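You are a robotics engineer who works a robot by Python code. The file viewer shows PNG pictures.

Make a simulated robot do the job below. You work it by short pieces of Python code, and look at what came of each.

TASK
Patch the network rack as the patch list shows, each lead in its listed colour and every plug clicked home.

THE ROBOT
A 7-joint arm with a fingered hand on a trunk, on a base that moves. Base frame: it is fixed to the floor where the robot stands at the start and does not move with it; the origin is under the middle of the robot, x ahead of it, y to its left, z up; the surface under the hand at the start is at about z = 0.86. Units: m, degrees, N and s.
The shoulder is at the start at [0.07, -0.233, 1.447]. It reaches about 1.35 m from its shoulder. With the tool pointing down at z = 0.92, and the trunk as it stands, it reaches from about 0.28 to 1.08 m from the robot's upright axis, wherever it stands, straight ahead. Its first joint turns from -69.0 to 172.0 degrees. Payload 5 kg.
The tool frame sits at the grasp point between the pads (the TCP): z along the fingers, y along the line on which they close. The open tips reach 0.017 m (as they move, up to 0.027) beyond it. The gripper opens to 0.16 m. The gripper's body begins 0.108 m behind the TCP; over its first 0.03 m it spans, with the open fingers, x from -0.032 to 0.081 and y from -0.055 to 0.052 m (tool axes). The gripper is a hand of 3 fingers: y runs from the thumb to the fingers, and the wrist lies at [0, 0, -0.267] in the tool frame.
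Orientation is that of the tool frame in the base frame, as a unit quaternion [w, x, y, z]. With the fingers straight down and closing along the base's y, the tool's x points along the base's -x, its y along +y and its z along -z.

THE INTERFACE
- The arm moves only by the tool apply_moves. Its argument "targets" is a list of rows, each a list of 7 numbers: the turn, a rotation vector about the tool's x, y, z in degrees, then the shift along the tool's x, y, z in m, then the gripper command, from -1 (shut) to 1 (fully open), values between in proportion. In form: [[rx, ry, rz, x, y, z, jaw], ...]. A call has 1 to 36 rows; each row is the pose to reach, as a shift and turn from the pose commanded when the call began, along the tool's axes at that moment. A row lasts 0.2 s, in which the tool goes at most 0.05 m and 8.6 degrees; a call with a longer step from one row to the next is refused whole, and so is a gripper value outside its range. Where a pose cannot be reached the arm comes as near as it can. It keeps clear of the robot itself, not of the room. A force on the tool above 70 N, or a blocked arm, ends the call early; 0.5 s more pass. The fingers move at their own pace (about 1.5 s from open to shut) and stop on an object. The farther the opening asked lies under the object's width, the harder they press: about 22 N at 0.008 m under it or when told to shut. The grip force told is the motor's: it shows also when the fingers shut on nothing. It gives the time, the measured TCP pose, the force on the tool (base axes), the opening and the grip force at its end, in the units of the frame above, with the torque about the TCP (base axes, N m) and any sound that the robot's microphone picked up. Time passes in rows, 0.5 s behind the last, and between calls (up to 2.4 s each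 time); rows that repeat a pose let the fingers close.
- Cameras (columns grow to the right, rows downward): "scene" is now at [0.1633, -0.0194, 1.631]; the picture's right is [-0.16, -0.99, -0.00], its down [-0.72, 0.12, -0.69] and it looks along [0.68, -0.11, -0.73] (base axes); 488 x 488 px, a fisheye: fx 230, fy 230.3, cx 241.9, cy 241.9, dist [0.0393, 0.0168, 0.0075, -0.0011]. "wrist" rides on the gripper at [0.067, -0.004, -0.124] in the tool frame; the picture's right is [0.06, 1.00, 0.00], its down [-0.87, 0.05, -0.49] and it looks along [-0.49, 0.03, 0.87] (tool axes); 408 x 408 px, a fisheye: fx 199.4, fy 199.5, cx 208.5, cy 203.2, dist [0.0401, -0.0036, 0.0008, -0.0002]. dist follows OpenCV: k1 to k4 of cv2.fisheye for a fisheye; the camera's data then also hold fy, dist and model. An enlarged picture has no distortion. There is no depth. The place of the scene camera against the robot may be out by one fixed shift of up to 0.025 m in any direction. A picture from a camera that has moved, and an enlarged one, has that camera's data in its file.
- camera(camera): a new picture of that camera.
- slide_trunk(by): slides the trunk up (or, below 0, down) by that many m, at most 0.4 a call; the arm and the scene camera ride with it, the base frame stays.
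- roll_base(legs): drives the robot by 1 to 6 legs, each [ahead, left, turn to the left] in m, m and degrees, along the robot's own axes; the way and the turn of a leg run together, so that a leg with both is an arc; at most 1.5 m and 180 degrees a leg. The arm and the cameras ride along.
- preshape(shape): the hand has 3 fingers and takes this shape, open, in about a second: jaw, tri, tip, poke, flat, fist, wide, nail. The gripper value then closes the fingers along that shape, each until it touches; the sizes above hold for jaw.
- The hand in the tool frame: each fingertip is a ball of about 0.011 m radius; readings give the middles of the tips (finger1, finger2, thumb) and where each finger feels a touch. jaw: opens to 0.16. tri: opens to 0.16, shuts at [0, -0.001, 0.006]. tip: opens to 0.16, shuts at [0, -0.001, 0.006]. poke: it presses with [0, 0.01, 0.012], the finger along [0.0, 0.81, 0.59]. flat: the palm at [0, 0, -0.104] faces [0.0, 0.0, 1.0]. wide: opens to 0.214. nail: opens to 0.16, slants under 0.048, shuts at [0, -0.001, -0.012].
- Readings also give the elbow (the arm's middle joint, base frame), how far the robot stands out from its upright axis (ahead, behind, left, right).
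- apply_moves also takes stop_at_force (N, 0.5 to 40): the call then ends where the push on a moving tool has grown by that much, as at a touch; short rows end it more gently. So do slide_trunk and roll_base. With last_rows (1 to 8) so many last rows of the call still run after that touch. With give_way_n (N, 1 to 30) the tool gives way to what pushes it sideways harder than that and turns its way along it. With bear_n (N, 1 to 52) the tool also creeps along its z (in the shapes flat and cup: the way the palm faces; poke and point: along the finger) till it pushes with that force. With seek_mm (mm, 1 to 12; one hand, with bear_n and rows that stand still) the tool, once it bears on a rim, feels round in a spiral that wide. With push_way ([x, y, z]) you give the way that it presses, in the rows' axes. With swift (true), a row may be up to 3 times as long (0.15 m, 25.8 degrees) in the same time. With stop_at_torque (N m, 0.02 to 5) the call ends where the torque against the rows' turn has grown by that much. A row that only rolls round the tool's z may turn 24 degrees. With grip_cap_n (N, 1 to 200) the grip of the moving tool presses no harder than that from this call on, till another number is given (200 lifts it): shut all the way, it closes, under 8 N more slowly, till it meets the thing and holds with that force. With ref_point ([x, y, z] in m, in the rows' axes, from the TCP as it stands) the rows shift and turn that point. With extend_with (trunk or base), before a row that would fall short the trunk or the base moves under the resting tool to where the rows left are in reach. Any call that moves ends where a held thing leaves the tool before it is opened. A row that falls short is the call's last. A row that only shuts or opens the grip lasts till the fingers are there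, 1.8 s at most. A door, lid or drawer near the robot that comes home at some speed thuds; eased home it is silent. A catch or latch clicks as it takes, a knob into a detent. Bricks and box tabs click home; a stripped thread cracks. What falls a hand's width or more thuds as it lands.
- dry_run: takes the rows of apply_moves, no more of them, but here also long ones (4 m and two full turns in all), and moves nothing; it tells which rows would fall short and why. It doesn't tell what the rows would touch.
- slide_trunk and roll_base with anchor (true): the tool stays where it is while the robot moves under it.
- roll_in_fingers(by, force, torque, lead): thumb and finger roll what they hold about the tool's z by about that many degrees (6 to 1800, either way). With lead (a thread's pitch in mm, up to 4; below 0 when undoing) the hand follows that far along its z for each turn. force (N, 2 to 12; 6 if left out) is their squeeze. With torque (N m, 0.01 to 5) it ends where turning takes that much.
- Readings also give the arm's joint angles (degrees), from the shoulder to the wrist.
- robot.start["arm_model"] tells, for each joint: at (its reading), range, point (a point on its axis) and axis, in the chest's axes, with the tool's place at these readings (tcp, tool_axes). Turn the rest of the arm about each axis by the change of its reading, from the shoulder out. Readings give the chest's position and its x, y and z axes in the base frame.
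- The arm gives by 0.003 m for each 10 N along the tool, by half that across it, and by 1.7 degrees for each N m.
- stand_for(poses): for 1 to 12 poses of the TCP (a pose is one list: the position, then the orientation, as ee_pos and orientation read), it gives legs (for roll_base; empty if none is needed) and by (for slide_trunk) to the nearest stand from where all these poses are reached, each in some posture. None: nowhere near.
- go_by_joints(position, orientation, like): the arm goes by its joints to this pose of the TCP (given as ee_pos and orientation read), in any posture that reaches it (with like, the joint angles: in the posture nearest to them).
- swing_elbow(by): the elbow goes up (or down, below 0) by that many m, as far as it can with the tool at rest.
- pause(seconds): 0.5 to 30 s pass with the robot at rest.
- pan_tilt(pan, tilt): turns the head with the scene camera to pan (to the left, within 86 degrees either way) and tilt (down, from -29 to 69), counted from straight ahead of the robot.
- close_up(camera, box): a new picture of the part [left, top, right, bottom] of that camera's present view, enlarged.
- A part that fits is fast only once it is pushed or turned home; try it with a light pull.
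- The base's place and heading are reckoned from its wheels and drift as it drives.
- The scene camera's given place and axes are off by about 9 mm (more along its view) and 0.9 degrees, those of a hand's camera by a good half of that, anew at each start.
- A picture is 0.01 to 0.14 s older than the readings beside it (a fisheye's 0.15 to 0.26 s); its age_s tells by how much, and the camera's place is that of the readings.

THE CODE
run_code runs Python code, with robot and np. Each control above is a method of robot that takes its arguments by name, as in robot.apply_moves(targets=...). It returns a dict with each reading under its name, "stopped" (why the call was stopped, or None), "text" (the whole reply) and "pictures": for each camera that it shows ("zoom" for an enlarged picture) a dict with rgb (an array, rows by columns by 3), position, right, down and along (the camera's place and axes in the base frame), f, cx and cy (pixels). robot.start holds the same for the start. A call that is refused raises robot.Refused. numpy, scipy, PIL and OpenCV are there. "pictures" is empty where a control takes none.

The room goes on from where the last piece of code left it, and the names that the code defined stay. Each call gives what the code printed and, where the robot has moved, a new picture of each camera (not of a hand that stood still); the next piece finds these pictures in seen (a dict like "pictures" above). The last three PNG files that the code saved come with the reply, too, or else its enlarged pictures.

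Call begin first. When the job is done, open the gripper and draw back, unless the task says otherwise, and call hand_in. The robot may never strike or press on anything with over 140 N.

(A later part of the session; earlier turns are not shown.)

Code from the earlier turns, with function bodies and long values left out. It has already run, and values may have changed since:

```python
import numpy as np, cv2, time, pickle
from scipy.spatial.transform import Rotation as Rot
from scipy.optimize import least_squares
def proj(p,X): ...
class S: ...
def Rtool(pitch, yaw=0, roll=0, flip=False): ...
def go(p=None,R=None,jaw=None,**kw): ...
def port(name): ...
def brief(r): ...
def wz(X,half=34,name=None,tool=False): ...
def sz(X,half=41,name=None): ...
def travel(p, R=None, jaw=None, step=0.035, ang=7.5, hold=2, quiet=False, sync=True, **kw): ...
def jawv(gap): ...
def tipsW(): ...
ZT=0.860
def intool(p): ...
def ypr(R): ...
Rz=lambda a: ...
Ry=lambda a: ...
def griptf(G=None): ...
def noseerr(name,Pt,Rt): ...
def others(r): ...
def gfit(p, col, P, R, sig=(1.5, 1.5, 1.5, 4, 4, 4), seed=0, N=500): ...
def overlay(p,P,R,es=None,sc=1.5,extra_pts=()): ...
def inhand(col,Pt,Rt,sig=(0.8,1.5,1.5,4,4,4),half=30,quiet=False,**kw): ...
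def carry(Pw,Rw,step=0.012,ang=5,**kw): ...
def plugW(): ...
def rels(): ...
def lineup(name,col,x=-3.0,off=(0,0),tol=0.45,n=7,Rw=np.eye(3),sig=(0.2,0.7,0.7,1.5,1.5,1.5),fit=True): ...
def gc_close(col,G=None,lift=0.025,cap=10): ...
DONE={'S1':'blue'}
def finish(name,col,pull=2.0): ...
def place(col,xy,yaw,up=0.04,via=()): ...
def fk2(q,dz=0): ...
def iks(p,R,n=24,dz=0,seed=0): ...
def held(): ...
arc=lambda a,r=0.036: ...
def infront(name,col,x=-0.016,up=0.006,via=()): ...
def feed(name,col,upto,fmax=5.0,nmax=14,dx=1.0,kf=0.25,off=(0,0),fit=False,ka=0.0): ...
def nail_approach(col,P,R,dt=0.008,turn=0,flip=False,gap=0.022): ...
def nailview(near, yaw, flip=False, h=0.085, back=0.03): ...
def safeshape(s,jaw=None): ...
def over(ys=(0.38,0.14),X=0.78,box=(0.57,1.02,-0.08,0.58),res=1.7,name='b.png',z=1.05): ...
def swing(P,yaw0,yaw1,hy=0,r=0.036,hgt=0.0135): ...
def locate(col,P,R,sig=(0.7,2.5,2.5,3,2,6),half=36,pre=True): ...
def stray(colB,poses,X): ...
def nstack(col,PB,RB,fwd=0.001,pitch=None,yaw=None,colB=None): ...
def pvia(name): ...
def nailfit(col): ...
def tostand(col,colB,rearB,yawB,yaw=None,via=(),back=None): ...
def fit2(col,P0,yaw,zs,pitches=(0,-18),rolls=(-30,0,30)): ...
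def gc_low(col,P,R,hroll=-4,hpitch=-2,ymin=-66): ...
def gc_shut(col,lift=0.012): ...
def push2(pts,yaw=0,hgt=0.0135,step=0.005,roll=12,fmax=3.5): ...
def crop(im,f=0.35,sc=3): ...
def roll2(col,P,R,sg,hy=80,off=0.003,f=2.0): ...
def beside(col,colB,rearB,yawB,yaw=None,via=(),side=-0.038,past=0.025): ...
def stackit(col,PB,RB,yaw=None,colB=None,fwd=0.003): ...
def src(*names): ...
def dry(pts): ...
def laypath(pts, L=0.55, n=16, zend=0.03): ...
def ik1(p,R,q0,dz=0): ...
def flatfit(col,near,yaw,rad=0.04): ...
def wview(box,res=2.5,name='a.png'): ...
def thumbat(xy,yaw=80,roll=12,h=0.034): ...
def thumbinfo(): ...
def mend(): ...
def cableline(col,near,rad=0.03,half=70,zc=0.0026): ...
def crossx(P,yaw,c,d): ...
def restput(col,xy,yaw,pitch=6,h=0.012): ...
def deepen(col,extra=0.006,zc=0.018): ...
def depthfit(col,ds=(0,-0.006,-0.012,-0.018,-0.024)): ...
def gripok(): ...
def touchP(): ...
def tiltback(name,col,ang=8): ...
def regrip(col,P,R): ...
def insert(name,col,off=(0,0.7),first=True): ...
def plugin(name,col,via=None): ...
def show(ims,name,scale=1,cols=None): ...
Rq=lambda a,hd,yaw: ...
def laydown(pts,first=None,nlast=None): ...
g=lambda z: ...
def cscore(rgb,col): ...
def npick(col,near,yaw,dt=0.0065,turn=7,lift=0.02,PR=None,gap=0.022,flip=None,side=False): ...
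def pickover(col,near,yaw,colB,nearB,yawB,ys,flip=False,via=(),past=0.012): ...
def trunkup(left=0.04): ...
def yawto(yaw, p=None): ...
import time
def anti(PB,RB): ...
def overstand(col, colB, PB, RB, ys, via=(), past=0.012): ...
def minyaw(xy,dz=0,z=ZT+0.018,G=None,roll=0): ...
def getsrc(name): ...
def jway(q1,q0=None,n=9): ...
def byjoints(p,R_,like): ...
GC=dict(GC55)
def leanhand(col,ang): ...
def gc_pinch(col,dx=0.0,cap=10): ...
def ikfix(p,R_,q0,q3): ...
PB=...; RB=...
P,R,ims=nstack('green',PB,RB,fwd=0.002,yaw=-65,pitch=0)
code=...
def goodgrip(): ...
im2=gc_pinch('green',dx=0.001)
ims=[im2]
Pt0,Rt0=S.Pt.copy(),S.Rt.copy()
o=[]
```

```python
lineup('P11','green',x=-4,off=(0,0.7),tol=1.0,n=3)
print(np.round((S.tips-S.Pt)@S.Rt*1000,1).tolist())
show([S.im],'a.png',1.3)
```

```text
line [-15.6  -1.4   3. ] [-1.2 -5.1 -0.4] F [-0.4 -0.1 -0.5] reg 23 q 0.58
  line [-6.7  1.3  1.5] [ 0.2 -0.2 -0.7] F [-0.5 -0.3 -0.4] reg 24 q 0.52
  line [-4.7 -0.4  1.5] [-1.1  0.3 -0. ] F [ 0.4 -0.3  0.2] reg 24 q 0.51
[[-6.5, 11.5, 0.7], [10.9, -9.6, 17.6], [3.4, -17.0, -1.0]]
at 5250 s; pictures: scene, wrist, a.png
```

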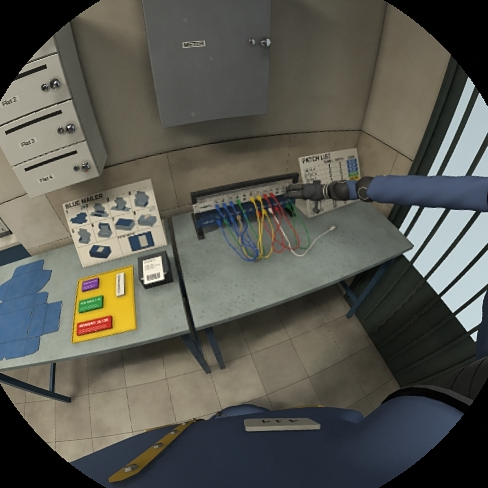

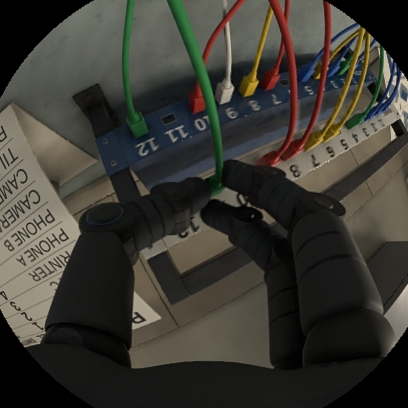

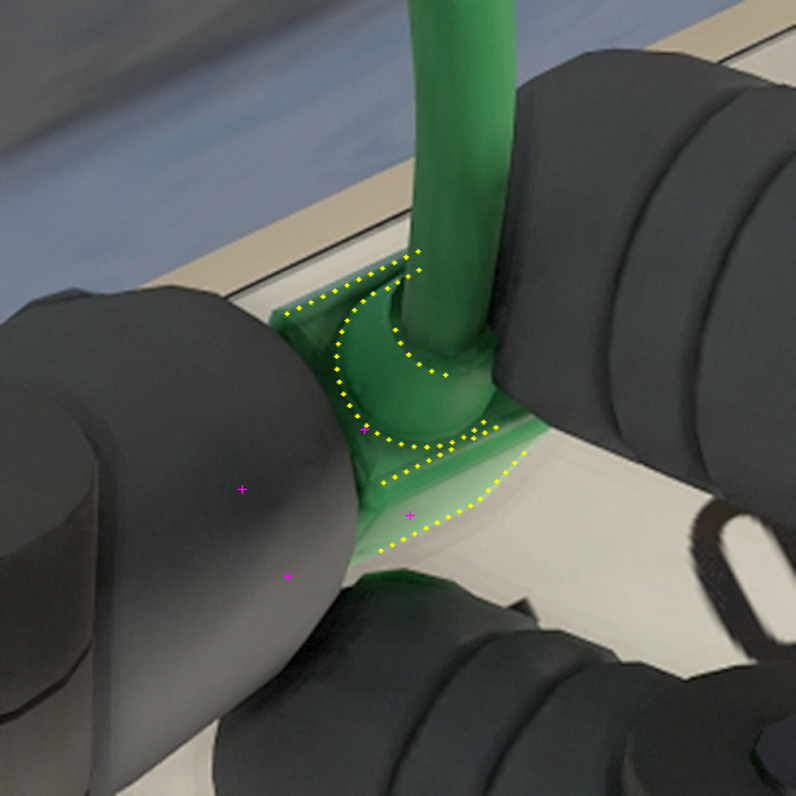

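```python
res,ims=insert('P11','green',first=False); print(res)
if res=='done': travel([0.85,port('P11')[1]-0.03,1.11],Rtool(10),jaw=jawv(0.05),quiet=True)
show(ims,'a.png',0.8,4); print(DONE)
```

```text
line [-4.7 -0.5  1.5] [-1.3  0.3  0.1] F [ 0.4 -0.3  0.2] reg 24 q 0.51
  line [-4.1  0.2  0.5] [-1.6  0.3  0.4] F [ 0.1  0.4 -0.2] reg 24 q 0.51
  feed mm/N -3.0/0.5 -1.4/-0.4 -0.2/-0.1 0.4/0.3 1.0/1.8 2.0/1.2 2.7/2.3 3.6/3.6 4.4/4.2 6.0/3.4 -> deep nose [ 6.   3.3 -2.4] [ 2.4  5.2 -4.3] F [-3.4 -1.6  0.4] []
  line [-4.1  3.9 -2.4] [ 3.1  4.9 -3.3] F [-0.1 -0.3 -0.3] reg 24 q 0.54
  line [-2.3  0.6  1.3] [0.8 0.1 0.9] F [ 0.  -0.3  0.1] reg 22 q 0.54
  feed mm/N -1.8/-0.2 -1.1/-0.0 -0.4/0.9 -0.0/3.8 0.2/6.0 -> force nose [0.2 0.5 0.6] [0.8 0.3 0.1] F [-6.   0.4 -0.7] []
  line [-3.   0.3  1. ] [ 1.  -0.2 -0.8] F [ 0.2 -0.1 -0.5] reg 18 q 0.53
  feed mm/N -3.0/-0.0 -1.5/-0.4 -0.3/0.7 -0.2/3.6 0.2/6.8 -> force nose [0.2 1.3 0.6] [ 2.7 -0.9 -3.2] F [-6.8  0.8  0.8] []
stuck
{'S1': 'blue', 'S2': 'green', 'S3': 'blue', 'S4': 'yellow', 'S5': 'blue', 'P1': 'blue', 'P2': 'blue', 'P3': 'blue', 'P4': 'green', 'S7': 'red', 'S8': 'yellow', 'P6': 'yellow', 'P7': 'yellow', 'S9': 'white', 'S10': 'red', 'P8': 'red', 'P9': 'red', 'S12': 'green'}
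at 5284 s; pictures: scene, wrist, a.png
```

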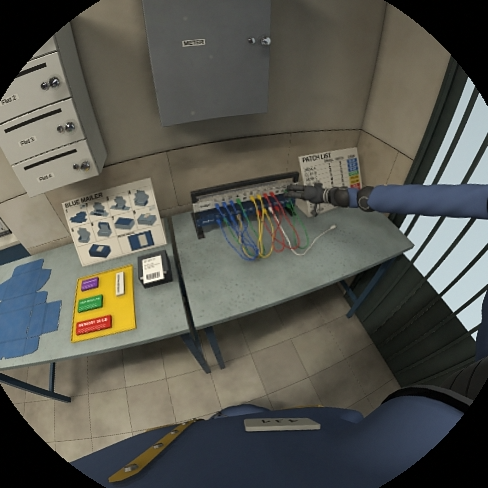

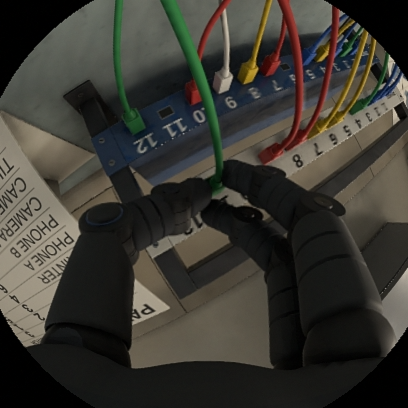

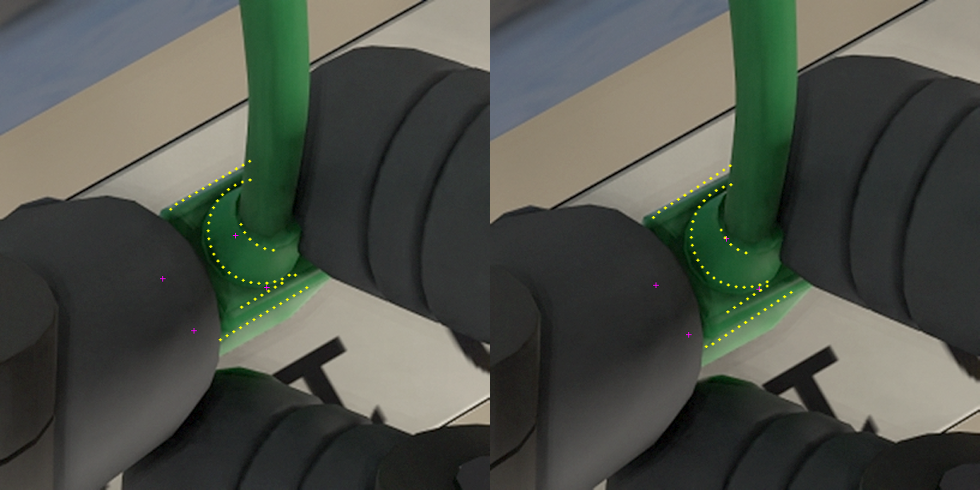

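```python
go(S.cp+[-0.004,0,0],hold=2,quiet=True)
_,Ptg,Rtg,_=max(o,key=lambda a:a[0])
S.Pt,S.Rt,im,z=inhand('green',Ptg,Rtg,sig=(0.2,0.5,0.5,1.0,1.0,1.0))
print(ypr(Rtg.T@S.Rt),np.round((S.Pt-Ptg)*1000,1))
lineup('P11','green',x=-3,off=(0,0.7),tol=0.6,n=4,fit=False)
z=wz(S.Pt+S.Rt@[0.006,0,0],30,tool=True)
show([im,overlay(intool(z),S.Pt,S.Rt)],'a.png',1.3)
```

```text
plug W [0.9566 0.1081 1.0138] ypr [-3.  -4.4  2.2] q 0.50 n 70 
 tips in plug [[-6.1, 11.3, 1.2], [10.7, -10.5, 17.6], [3.4, -16.6, -1.0]]
[-0.   0.6 -0.5] [0.2 0.2 0.1]
  line [-7.  -3.1  2.9] [-3.1 -4.4  2.2] F [-0.3  0.   0.1] reg 27 q 0.50
  line [-2.8 -0.2  1.2] [0.2 0.1 0.1] F [-0.2  0.1 -0.2] reg 18 q 0.50
at 5286 s; pictures: scene, wrist, a.png
```

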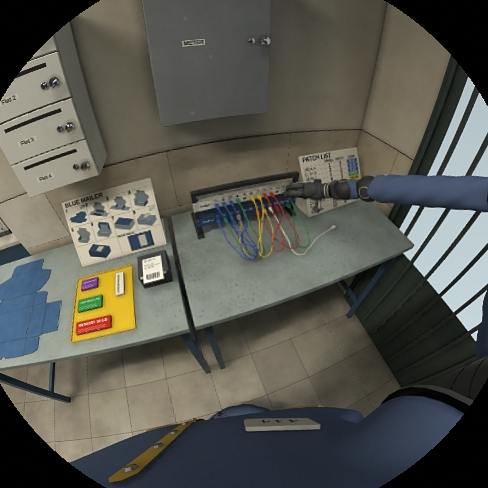

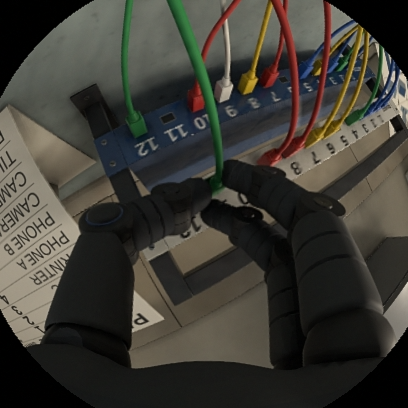

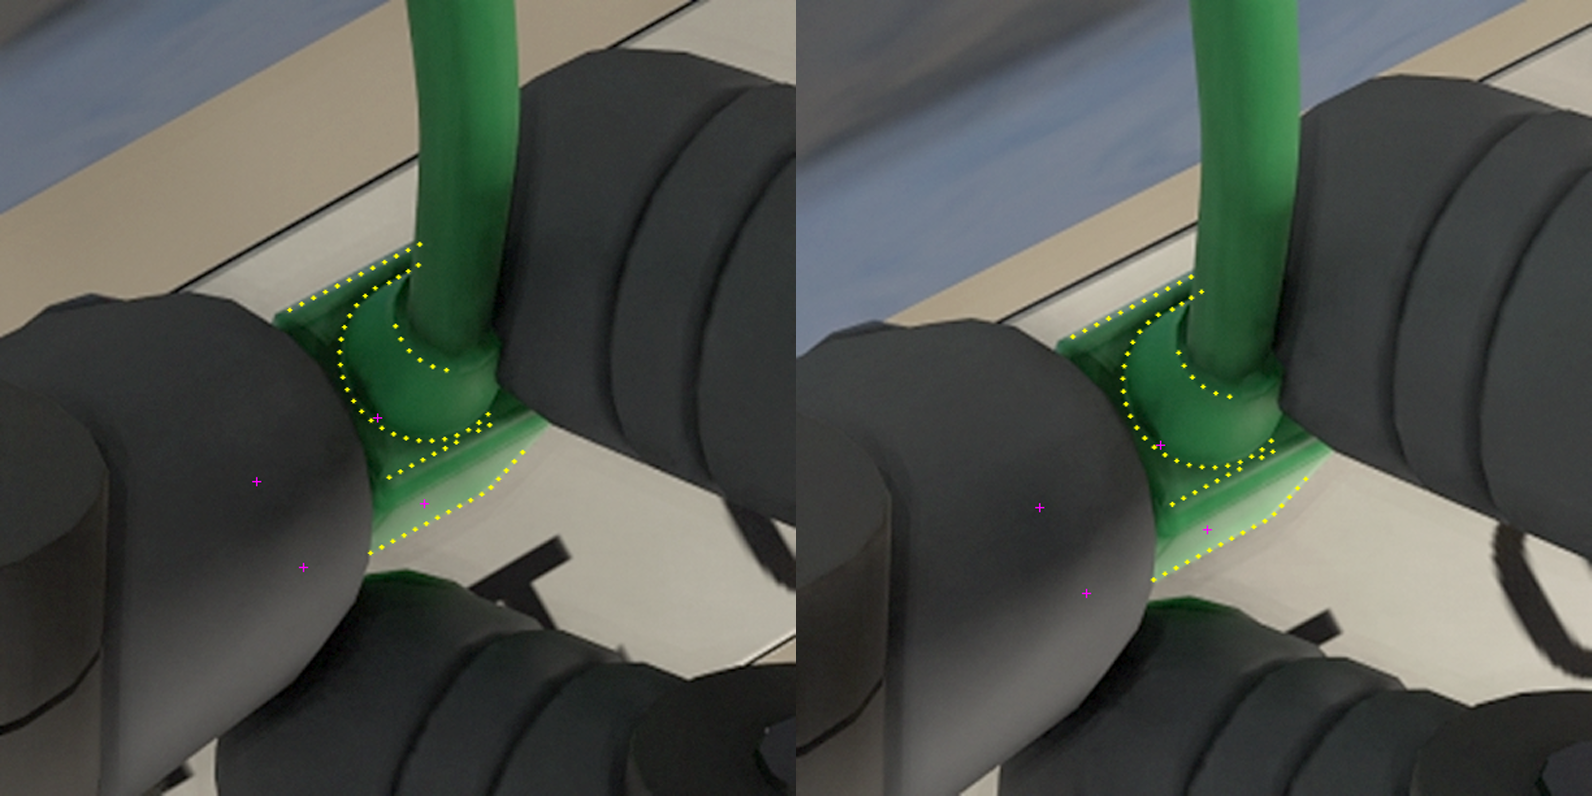

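```python
res=feed('P11','green',upto=5.0,fmax=5.8,off=(0,0.7),fit=False); e=noseerr('P11',S.Pt,S.Rt)
if e[0]>=3.3:
    go(jaw=jawv(0.001),hold=1,grip_cap_n=13,quiet=True)
    res=feed('P11','green',upto=16.5,fmax=15.5,off=(0,0.7),fit=False,nmax=14,dx=1.4)
print(res,touchP(),np.round((tipsW()-port('P11'))*1000,1).tolist())
z=wz(S.Pt+S.Rt@[0.006,0,0],30,tool=True); ims=[overlay(intool(z),S.Pt,S.Rt)]
if res=='snap':
    ok=finish('P11','green'); print(ok); ims.append(S.im)
    if ok: travel([0.85,port('P11')[1]-0.03,1.11],Rtool(10),jaw=jawv(0.05),quiet=True)
show(ims,'a.png',1.1)
```

```text
feed mm/N -1.7/0.0 -0.4/0.0 0.6/0.1 0.7/0.1 1.5/1.7 2.1/3.0 3.3/2.4 3.3/2.8 5.1/3.4 -> deep nose [5.1 0.3 1.1] [0.3 0.2 0.1] F [-3.4  0.3 -0.2] []
  feed mm/N 6.2/5.1 7.3/6.4 7.7/7.6 8.4/9.5 8.7/11.0 10.4/8.8 12.0/9.5 -> snap nose [12.  -0.2  1.3] [0.4 0.3 0.1] F [-9.5  0.1 -0.3] ['heard: snap']
snap [[-1.8, 6.7, 0.8], [13.6, -10.2, 7.7], [3.5, -8.0, 1.5]] [[-31.1, 10.8, 2.7], [-13.3, -12.2, 18.8], [-21.3, -17.0, 0.4]]
 pull 2.6 N nose [11.1  1.1  0.6] after 6 steps []
plug [0.9751 0.107  1.0153] ypr [3.2 1.9 0.2] q 0.53
 seated rear [-24.9  -1.5   1.4] [ 0.1  0.2 -0. ]
True
at 5314 s; pictures: scene, wrist, a.png
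```

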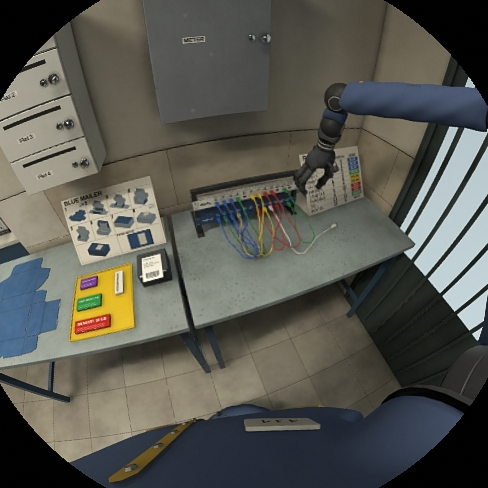

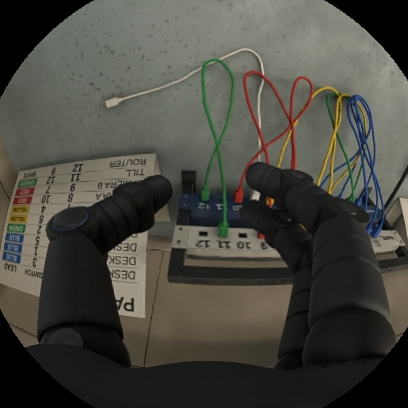

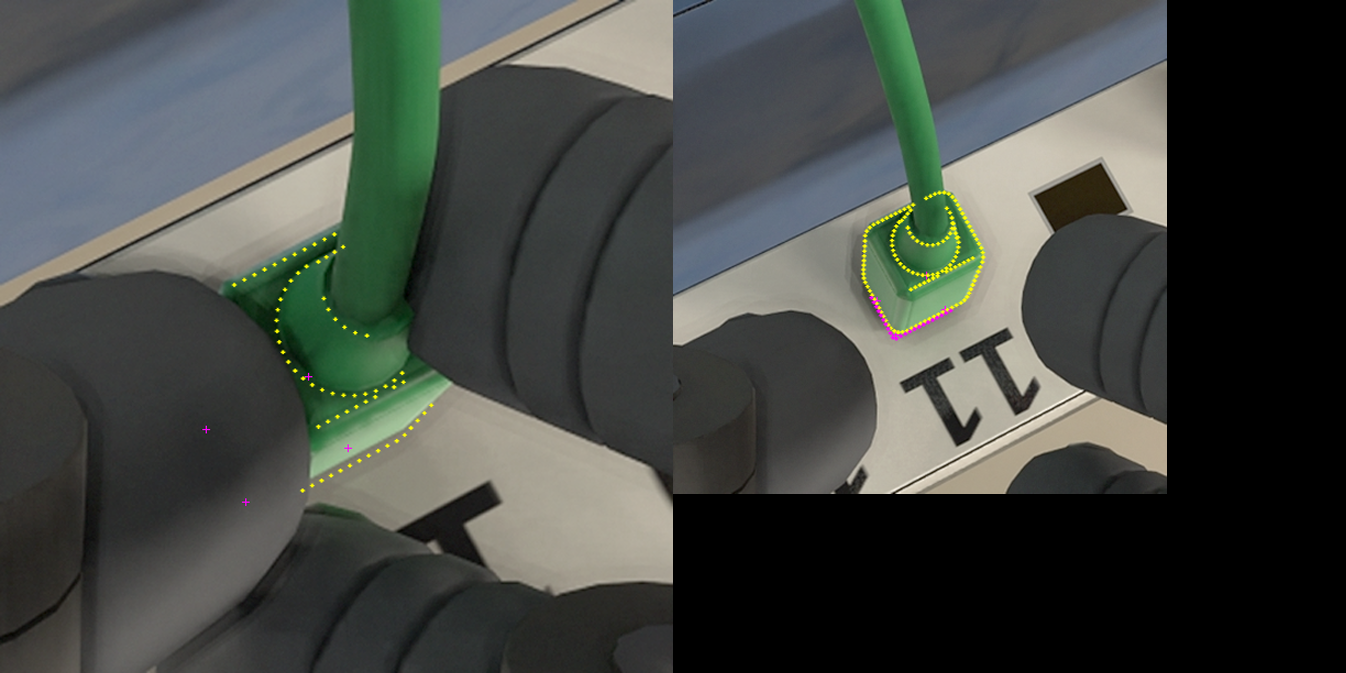

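```python
r=over(ys=(0.15,-0.05),X=0.72,box=(0.54,1.0,-0.25,0.32),res=1.8,z=1.10)
gp,gR,gap=griptf(GC); print(S.r['trunk travel left (down, up)'],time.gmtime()[3:5])
for xy in [(0.545,-0.04)]:
  for dr in (15,35,55):
    for nm,q0 in (('high',[90,55,-114,90,-65,0,60.]),('low',[35,50,-65,120,5,-80,20.])):
        q=np.array(q0); out=[]
        for y in range(-60,-185,-10):
            Rw=Rz(y)@Ry(dr); q1,e_,el=ik1(np.array([*xy,ZT-0.01])+Rw@gp,Rw@gR,q,0.05)
            if e_>0.6: break
            q=q1; out=(y,np.round(q).astype(int).tolist(),np.round(el,2).tolist())
        print(dr,nm,out)
```

```text
[-0.807, 0.133] (8, 38)
15 high (-100, [82, 57, -127, 116, -83, -56, 171], [0.35, -0.13, 1.4])
15 low (-100, [82, 57, -127, 116, -83, -56, 171], [0.35, -0.13, 1.4])
35 high (-120, [81, 68, -117, 115, -69, -40, 168], [0.25, -0.17, 1.41])
35 low (-120, [44, 69, -69, 114, -83, -47, 163], [0.19, -0.16, 1.31])
55 high (-140, [54, 79, -84, 115, -57, -34, 171], [0.13, -0.18, 1.38])
55 low (-140, [35, 78, -62, 115, -61, -36, 169], [0.11, -0.18, 1.35])
at 5318 s; pictures: scene, wrist, b.png
```

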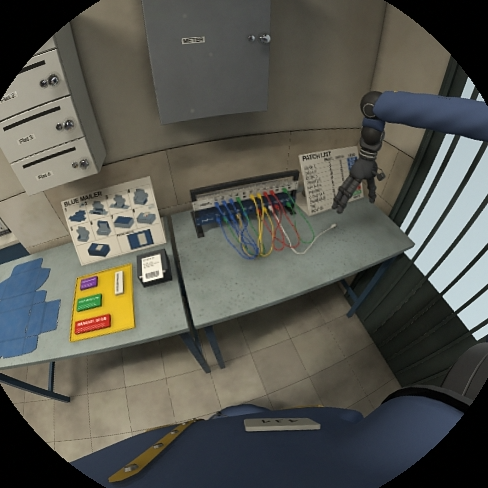

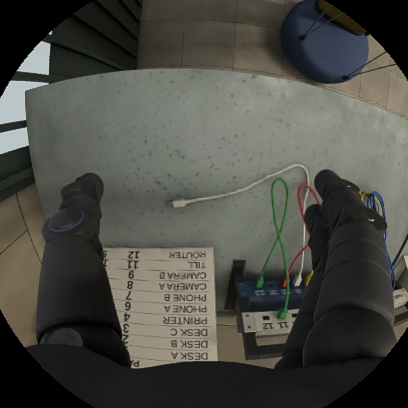

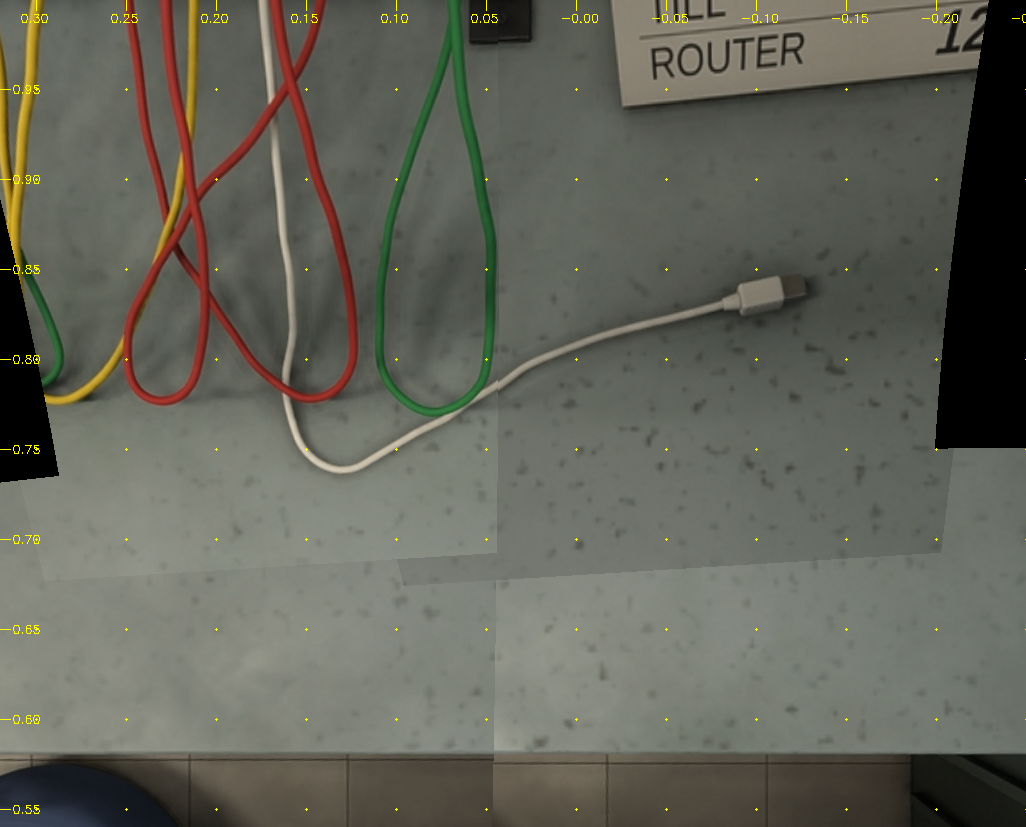

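```python
c=np.array([0.548,-0.03,ZT-0.015])
for dz in (0.08,-0.05):
  for dr in (20,40,60):
    res_=[]
    for rng_ in (range(-60,-220,-5),range(0,260,5)):
        q=np.array([90,65,-114,100,-30,-20,60. if rng_[1]<0 else 0.]); out=None
        for y in rng_:
            Rw=Rz(y)@Ry(dr); q1,e_,el=ik1(c+Rw@gp,Rw@gR,q,dz)
            if e_>0.6: break
            q=q1; out=(y,np.round(q).astype(int).tolist(),np.round(el,2).tolist())
        res_.append(out)
    print(dz,dr,res_)
```

```text
0.08 20 [(-105, [71, 60, -113, 113, -81, -55, 166], [0.31, -0.14, 1.38]), (240, [92, 43, -146, 110, -71, -35, -169], [0.46, -0.07, 1.48])]
0.08 40 [(-130, [53, 69, -83, 111, -74, -43, 171], [0.21, -0.16, 1.35]), (220, [98, 55, -146, 111, -55, -29, -166], [0.36, -0.13, 1.51])]
0.08 60 [(-155, [-4, 52, -3, 111, -83, -52, 171], [0.04, -0.06, 1.15]), (205, [99, 69, -146, 115, -38, -32, -166], [0.24, -0.18, 1.5])]
-0.05 20 [(-100, [97, 61, -132, 125, -83, -47, 169], [0.31, -0.15, 1.38]), (240, [106, 48, -146, 120, -80, -30, -168], [0.42, -0.09, 1.44])]
-0.05 40 [(-120, [90, 74, -115, 122, -75, -34, 168], [0.2, -0.18, 1.35]), (225, [106, 66, -136, 121, -72, -27, -171], [0.27, -0.17, 1.41])]
-0.05 60 [(-140, [1, 74, -12, 122, -77, -33, 171], [0.06, -0.16, 1.2]), (210, [106, 80, -133, 123, -58, -29, -170], [0.14, -0.19, 1.37])]
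at 5318 s; pictures: none, as the robot has not moved
```

```python
trunkup(0.04)
ims=npick('white',(0.834,-0.101),-81,flip=False)
for v in [(0.75,-0.11,ZT+0.03,-95),(0.65,-0.08,ZT+0.03,-110),(0.57,-0.02,ZT+0.03,-120),(0.52,0.02,ZT+0.03,-125)]: carry(np.array(v[:3]),Rz(v[3]),step=0.01,hold=0)
go(hold=2,quiet=True); print(brief(S.r),S.r['joint angles'],held())
show([ims[-1],sz([0.68,0.08,ZT],55)],'a.png',1.4)
```

```text
plug [ 0.8327 -0.0887  0.8654] ypr [-77.5   1.1   0.2] q [0.71 0.68]
plug [ 0.8318 -0.0881  0.8668] ypr [-77.7   0.3  -0.7] q 0.68
 down True F [0.1 0.6 3.5] [11.8 10.8 11.5]
 lifted p=[ 0.8326 -0.0976  0.8774] F=[ 0.3  0.3 -0. ] M=[ 0.03 -0.   -0.02] gap=0.0086 g=10.3 elbY=-0.07 stop=None [[-0.3, -8.2, 2.4], [0.4, -9.0, -0.2], [-1.5, 10.9, 2.1]]
plug W [ 0.831  -0.0899  0.886 ] ypr [-78.1  -0.2  -1.3] q 0.59 n 123 
 tips in plug [[-9.5, 11.0, 3.5], [20.9, 15.5, 3.4], [10.8, -17.3, 5.4]]
p=[0.5162 0.0127 0.8801] F=[ 0.3  0.3 -0.2] M=[-0.02 -0.02 -0.01] gap=0.0088 g=9.9 elbY=-0.18 stop=None [80.5, 74.3, -114.7, 113.6, -58.0, -16.8, 142.9] True
at 5357 s; pictures: scene, wrist, a.png
```

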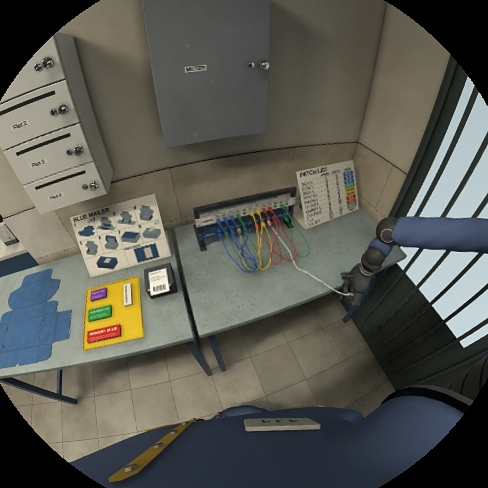

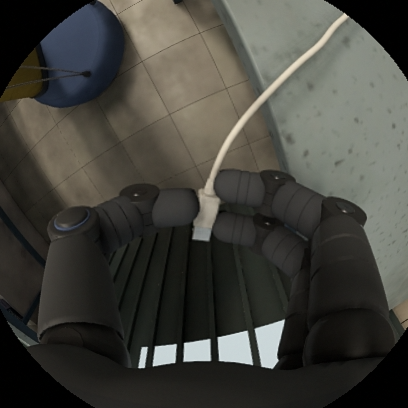

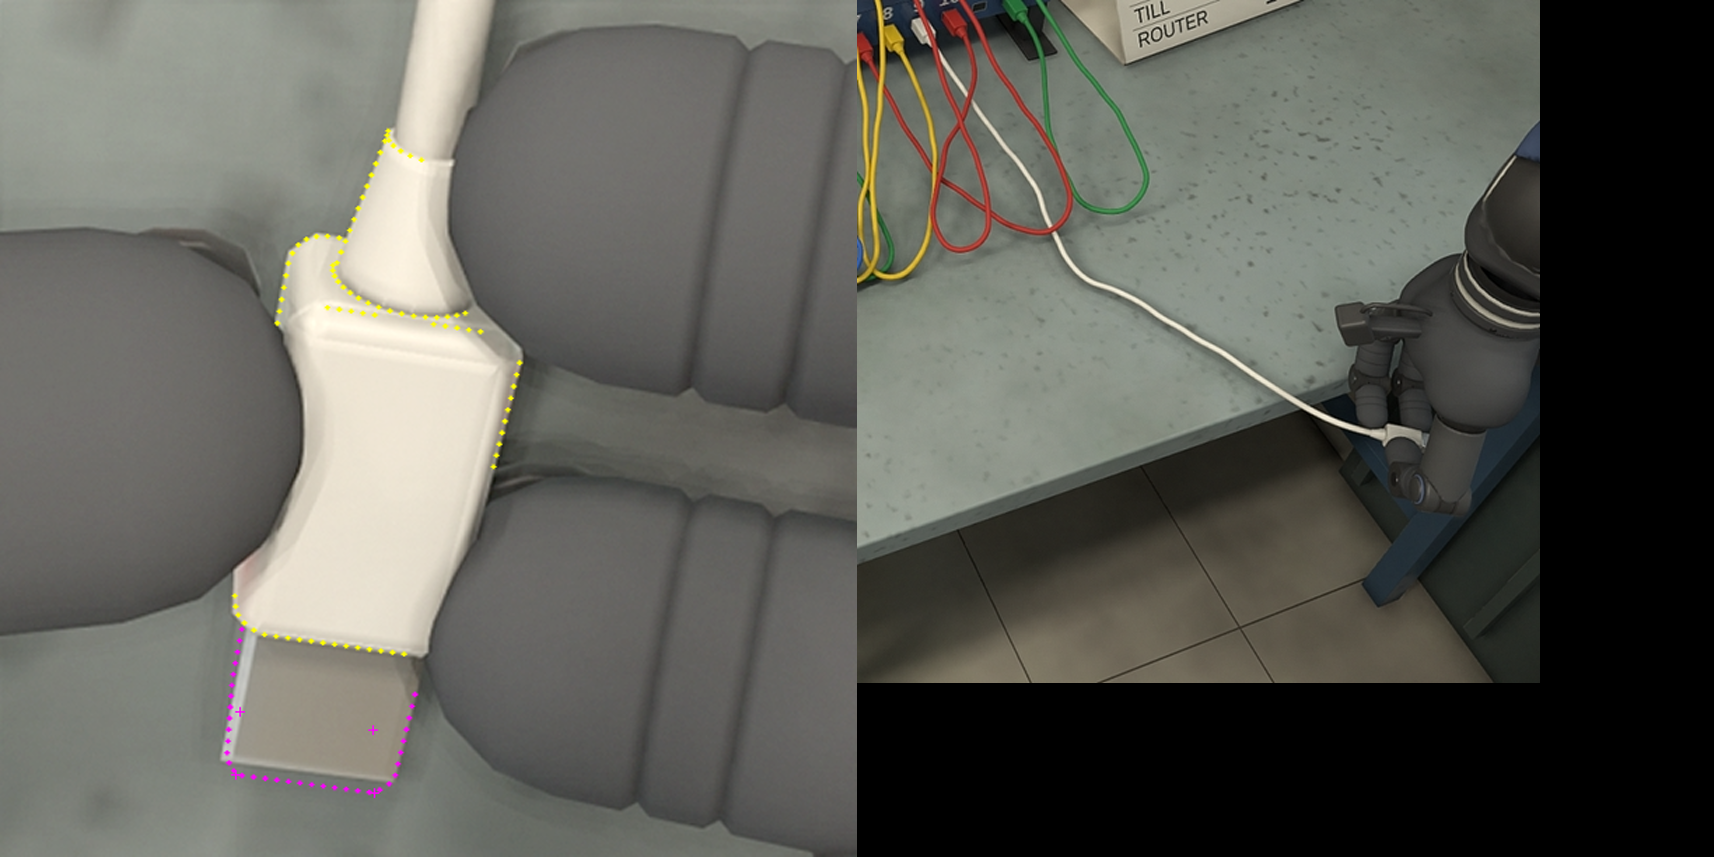

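```python
carry(np.array([0.54,-0.012,ZT+0.02]),Rz(-132),step=0.008,hold=0)
carry(np.array([0.54,-0.012,ZT+0.003]),Rz(-133)@Ry(12),step=0.004,ang=3)
print(brief(S.r),S.r['joint angles'],np.round(tipsW(),3).tolist())
im0=nailfit('white'); z0=sz([0.62,0.03,ZT],41)
show([im0,z0],'a.png',1.3)
```

```text
p=[ 0.5358 -0.0138  0.8541] F=[ 0.4  0.5 -0.5] M=[-0.03  0.02  0.02] gap=0.0088 g=10.1 elbY=-0.18 stop=None [75.2, 78.7, -112.9, 107.8, -43.3, -8.1, 139.1] [[0.554, -0.011, 0.87], [0.536, -0.035, 0.863], [0.519, -0.006, 0.867]]
 in hand [-132.2   13.1    1. ] q [0.52 0.52] [[-9.9, 11.5, 3.8], [20.5, 15.5, 4.2], [9.8, -17.1, 6.6]]
at 5360 s; pictures: scene, wrist, a.png
```

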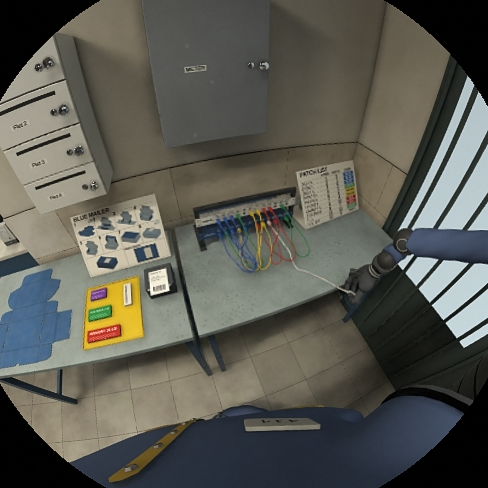

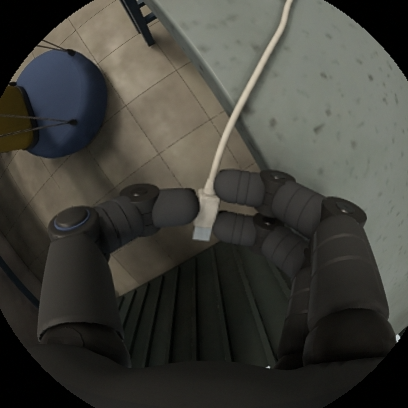

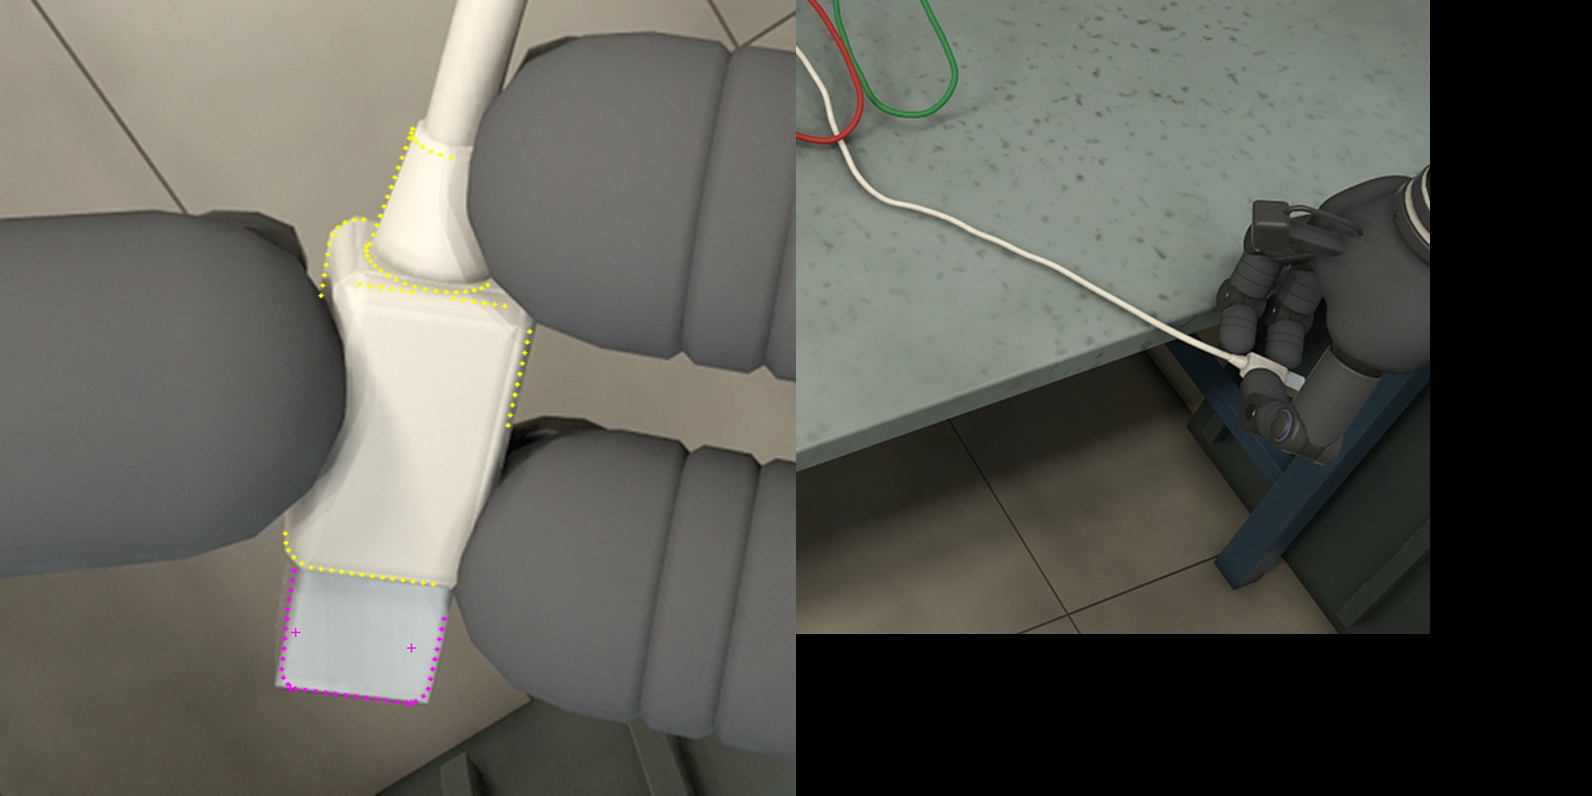

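```python
Pw,Rw=plugW(); S.rel=(Pw,Rw)
r=go(S.cp+[0,0,-0.004],hold=1,quiet=True); print(np.round(S.F,1))
r=go(jaw=jawv(0.024),hold=5,quiet=True); print(others(r))
r=go(S.cp+[0,0,0.035],step=0.008,hold=5,quiet=True); print(others(r))
z=wz(Pw+[0,0,-0.02],60)
show([z,sz([0.60,0.0,ZT],41)],'a.png',1.5)
```

```text
[0.1 0.2 0. ]
[]
[]
at 5365 s; pictures: scene, wrist, a.png
```

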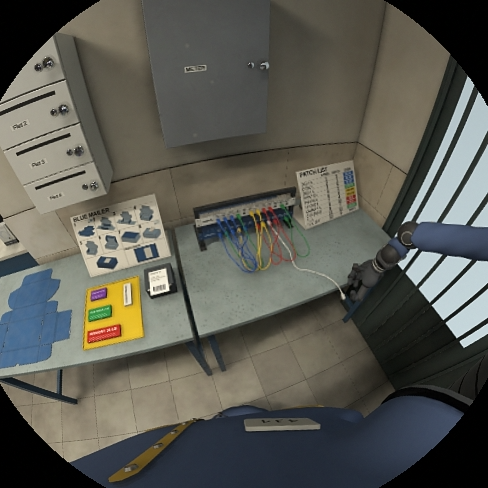

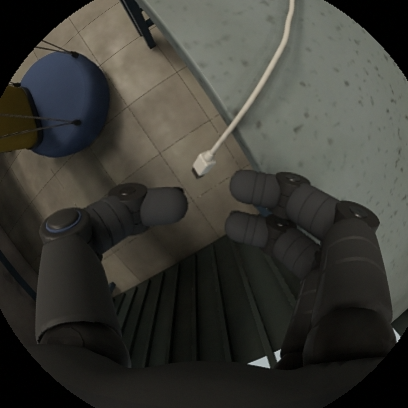

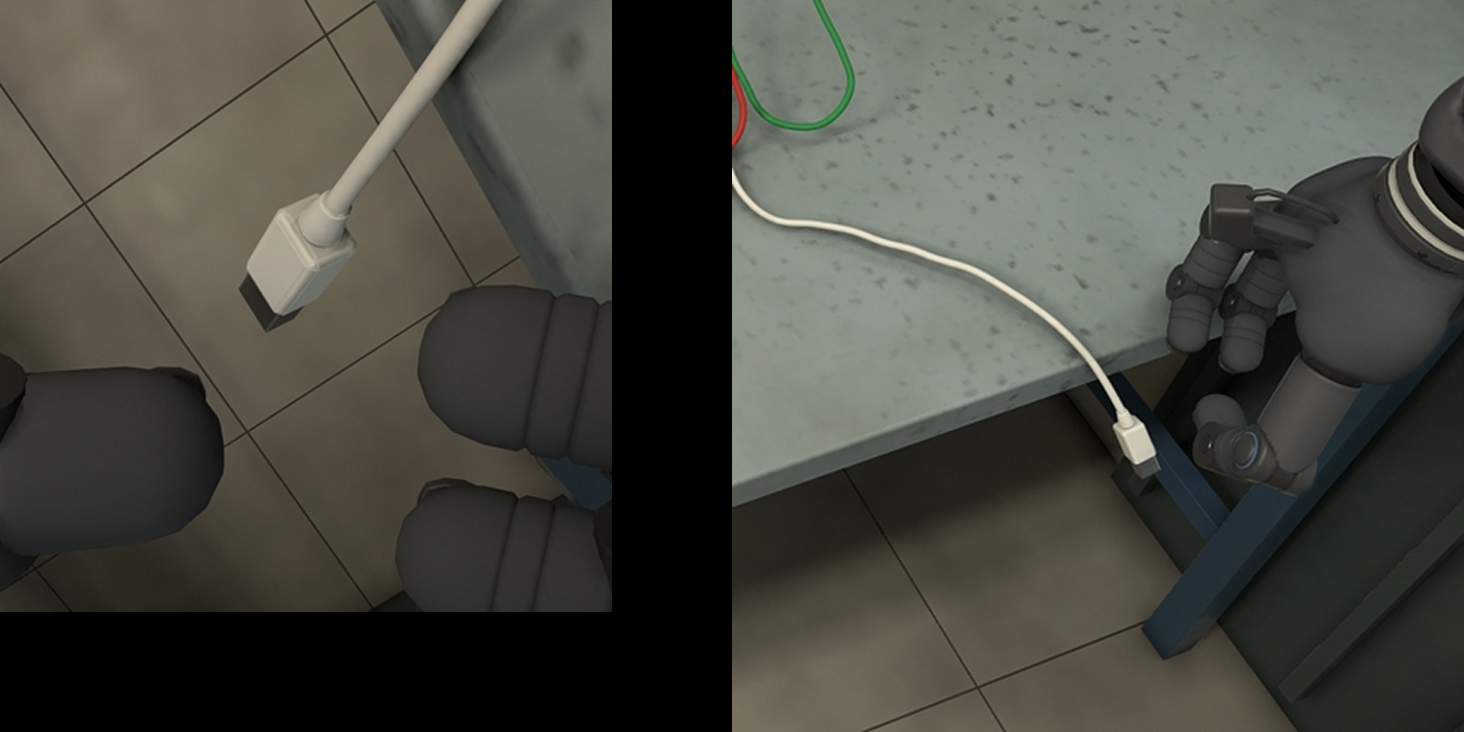

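```python
c0=np.array([0.548,0.0,ZT-0.025])
ZS=[wz(c0,40)]
go(S.cp+[0,0,0.05],step=0.012,hold=0,quiet=True); safeshape('tip',jawv(0.06))
travel(c0+[0.0,-0.02,0.075],Rtool(0,yaw=-80),quiet=True,hold=3); ZS.append(wz(c0,36))
travel(c0+[0.01,0.0,0.07],Rtool(10,yaw=-10),quiet=True,hold=3); ZS.append(wz(c0,36))
print([np.round(z['position'],3) for z in ZS],[z['rgb'].shape for z in ZS])
show(ZS,'a.png',1.5)
```

```text
[array([0.549, 0.021, 1.016]), array([0.536, 0.04 , 1.029]), array([0.474, 0.014, 1.013])] [(408, 408, 3), (408, 408, 3), (408, 408, 3)]
at 5378 s; pictures: scene, wrist, a.png
```

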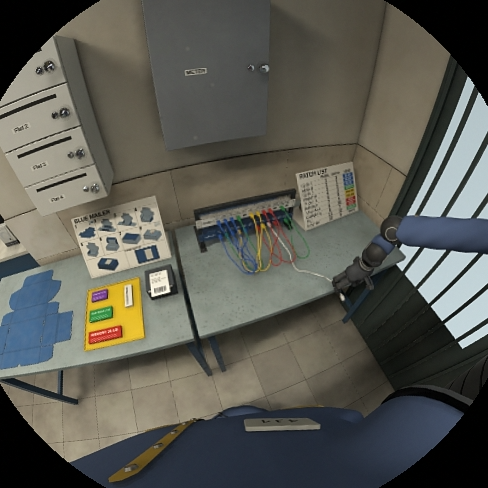

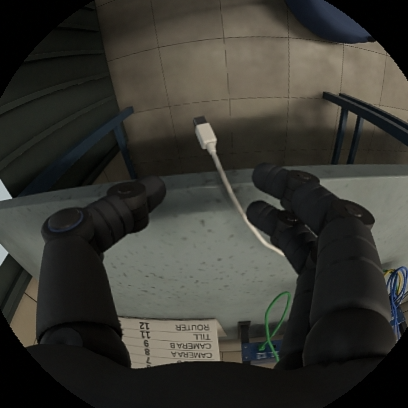

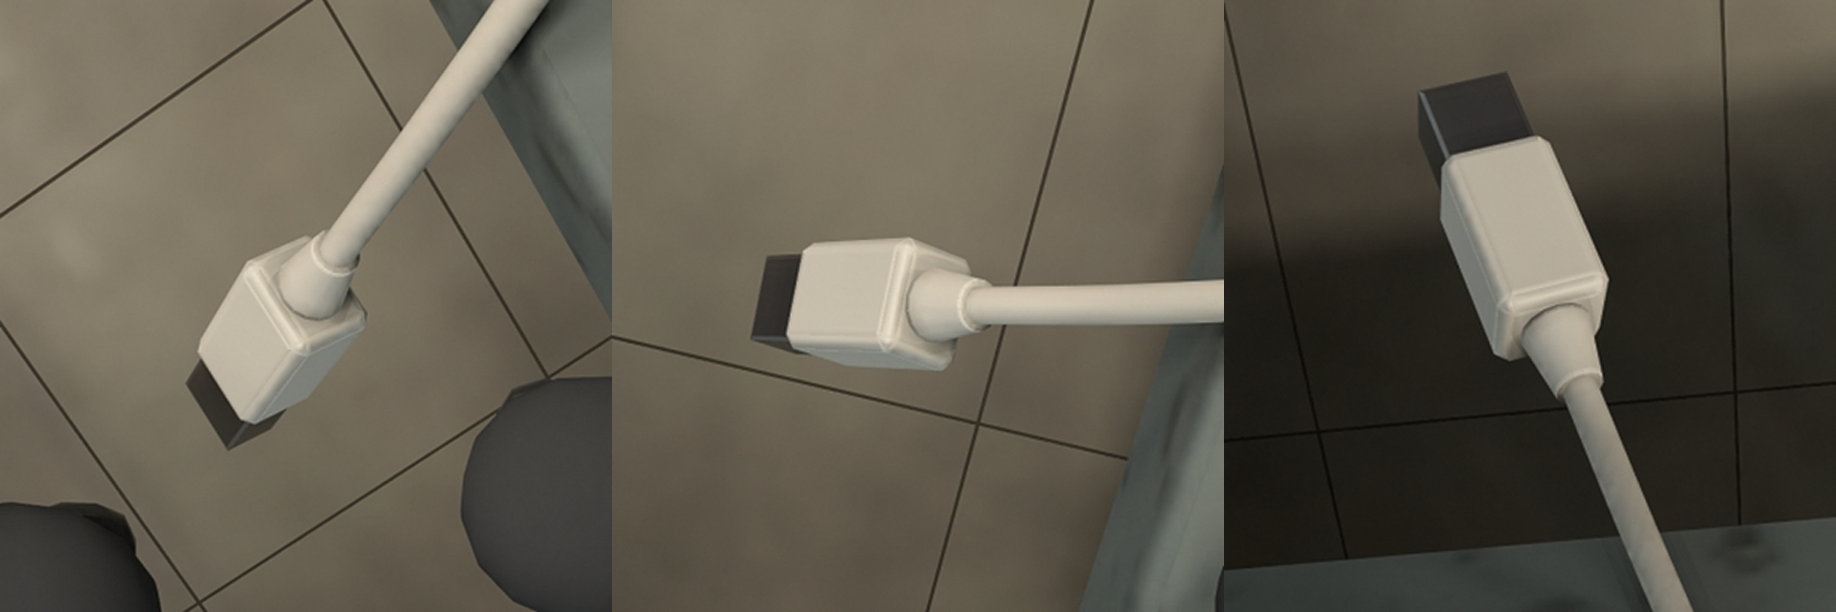

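```python
code='''
def mview(zs,P,R,col='white',sig=(1.0,1.0,1.0,3,3,3)):
    Rs=[];O=[];D=[];qs=[]
    for z in zs:
        P2,R2,inf=gfit(z,col,P,R,sig); qs.append(inf['q']); Rs.append(R2); c=P2+R2@[0.008,0,0]; O.append(z['position']); D.append((c-z['position'])/np.linalg.norm(c-z['position']))
        print('  view',np.round(P2,4),ypr(R2),'q %.2f'%inf['q'])
    R=Rot.from_matrix(Rs).mean().as_matrix(); A=sum(np.eye(3)-np.outer(d,d) for d in D); b=sum((np.eye(3)-np.outer(d,d))@o for d,o in zip(D,O)); P=np.linalg.solve(A,b)-R@[0.008,0,0]
    print(' pose',np.round(P,4),ypr(R)); return P,R
'''
open('h89.py','w').write(code); exec(code)
M=np.array([[0.8,-6.3,5.7],[0.8,6.3,5.7],[23.3,-6.5,5.9],[23.3,6.5,5.9]])/1000
UV=[np.array(a)/1.5 for a in ([(250,262),(302,352),(200,352),(252,422)],[(293,240),(273,350),(194,246),(178,345)],[(380,280),(278,305),(321,138),(221,160)])]
def f_(x):
    R_=Rot.from_euler('ZYX',x[3:],degrees=True).as_matrix(); return np.concatenate([(proj(z,x[:3]+M@R_.T)-uv).ravel() for z,uv in zip(ZS,UV)])
o_=least_squares(f_,np.r_[c0,-160,50,20],x_scale=[1e-3]*3+[1]*3); print(np.round(o_.x,4),np.round(o_.fun,1))
P,R=o_.x[:3],Rot.from_euler('ZYX',o_.x[3:],degrees=True).as_matrix()
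P,R=mview(ZS,P,R)
show([overlay(z,P,R) for z in ZS],'a.png',1)
for nm,q0 in (('neg',[53,69,-83,111,-60,-43,160.]),('pos',[98,55,-146,111,-55,-29,-150.])):
    for dz in (0,0.04,-0.1):
        q,e_,el=ik1(P+R@gp,R@gR,np.array(q0),dz); print(nm,dz,np.round(q),round(e_,1),np.round(el,2))
print(S.r['trunk travel left (down, up)'])
for t in [(0.015,0.016,0.006),(0.015,0.038,-0.01),(0.015,0.058,-0.056),(0,-0.016,0.005),(0,-0.038,-0.01),(0.085,0,-0.124),(0,0,-0.267)]: print(t,np.round(P+R@(gp+gR@np.array(t)),3))
```

```text
[   0.5504    0.0025    0.8321 -150.9136   53.0461   33.4132] [-2.1  3.1  0.3 -1.3 -1.2 -4.4 -1.6  0.5  0.6 -0.1  0.4 -4.3  0.9 -1.7 -0.5 -2.3 -3.1  1.2 -1.   1.9 -4.   0.1 -3.4  1.5]
  view [0.5502 0.0027 0.833 ] [-151.2   51.3   35. ] q 0.57
  view [0.5499 0.0025 0.8331] [-150.9   52.5   35.4] q 0.60
  view [0.5494 0.0032 0.8339] [-150.7   52.9   36. ] q 0.70
 pose [0.55   0.0028 0.8329] [-150.9   52.2   35.5]
neg 0 [ -7.  36. -10. 112. -33. -98. 142.] 0.0 [0.03 0.06 1.06]
neg 0.04 [ -6.  38. -15. 108. -39. -95. 152.] 0.0 [0.04 0.04 1.11]
neg -0.1 [  -8.   33.   -4.  122.  -20. -106.  122.] 0.0 [0.03 0.08 0.94]
pos 0 [  86.   40. -144.  110.  -72.  -42.  -97.] 0.0 [ 0.48 -0.04  1.46]
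pos 0.04 [  82.   39. -143.  106.  -69.  -44.  -99.] 0.0 [ 0.48 -0.04  1.46]
pos -0.1 [  97.   42. -146.  119.  -77.  -38.  -93.] 0.0 [ 0.47 -0.06  1.44]
[-0.898, 0.042]
(0.015, 0.016, 0.006) [ 0.554 -0.009  0.844]
(0.015, 0.038, -0.01) [ 0.547 -0.016  0.87 ]
(0.015, 0.058, -0.056) [ 0.539 -0.004  0.918]
(0, -0.016, 0.005) [0.547 0.019 0.824]
(0, -0.038, -0.01) [0.551 0.045 0.823]
(0.085, 0, -0.124) [0.616 0.073 0.952]
(0, 0, -0.267) [0.523 0.172 1.047]
at 5378 s; pictures: a.png
```

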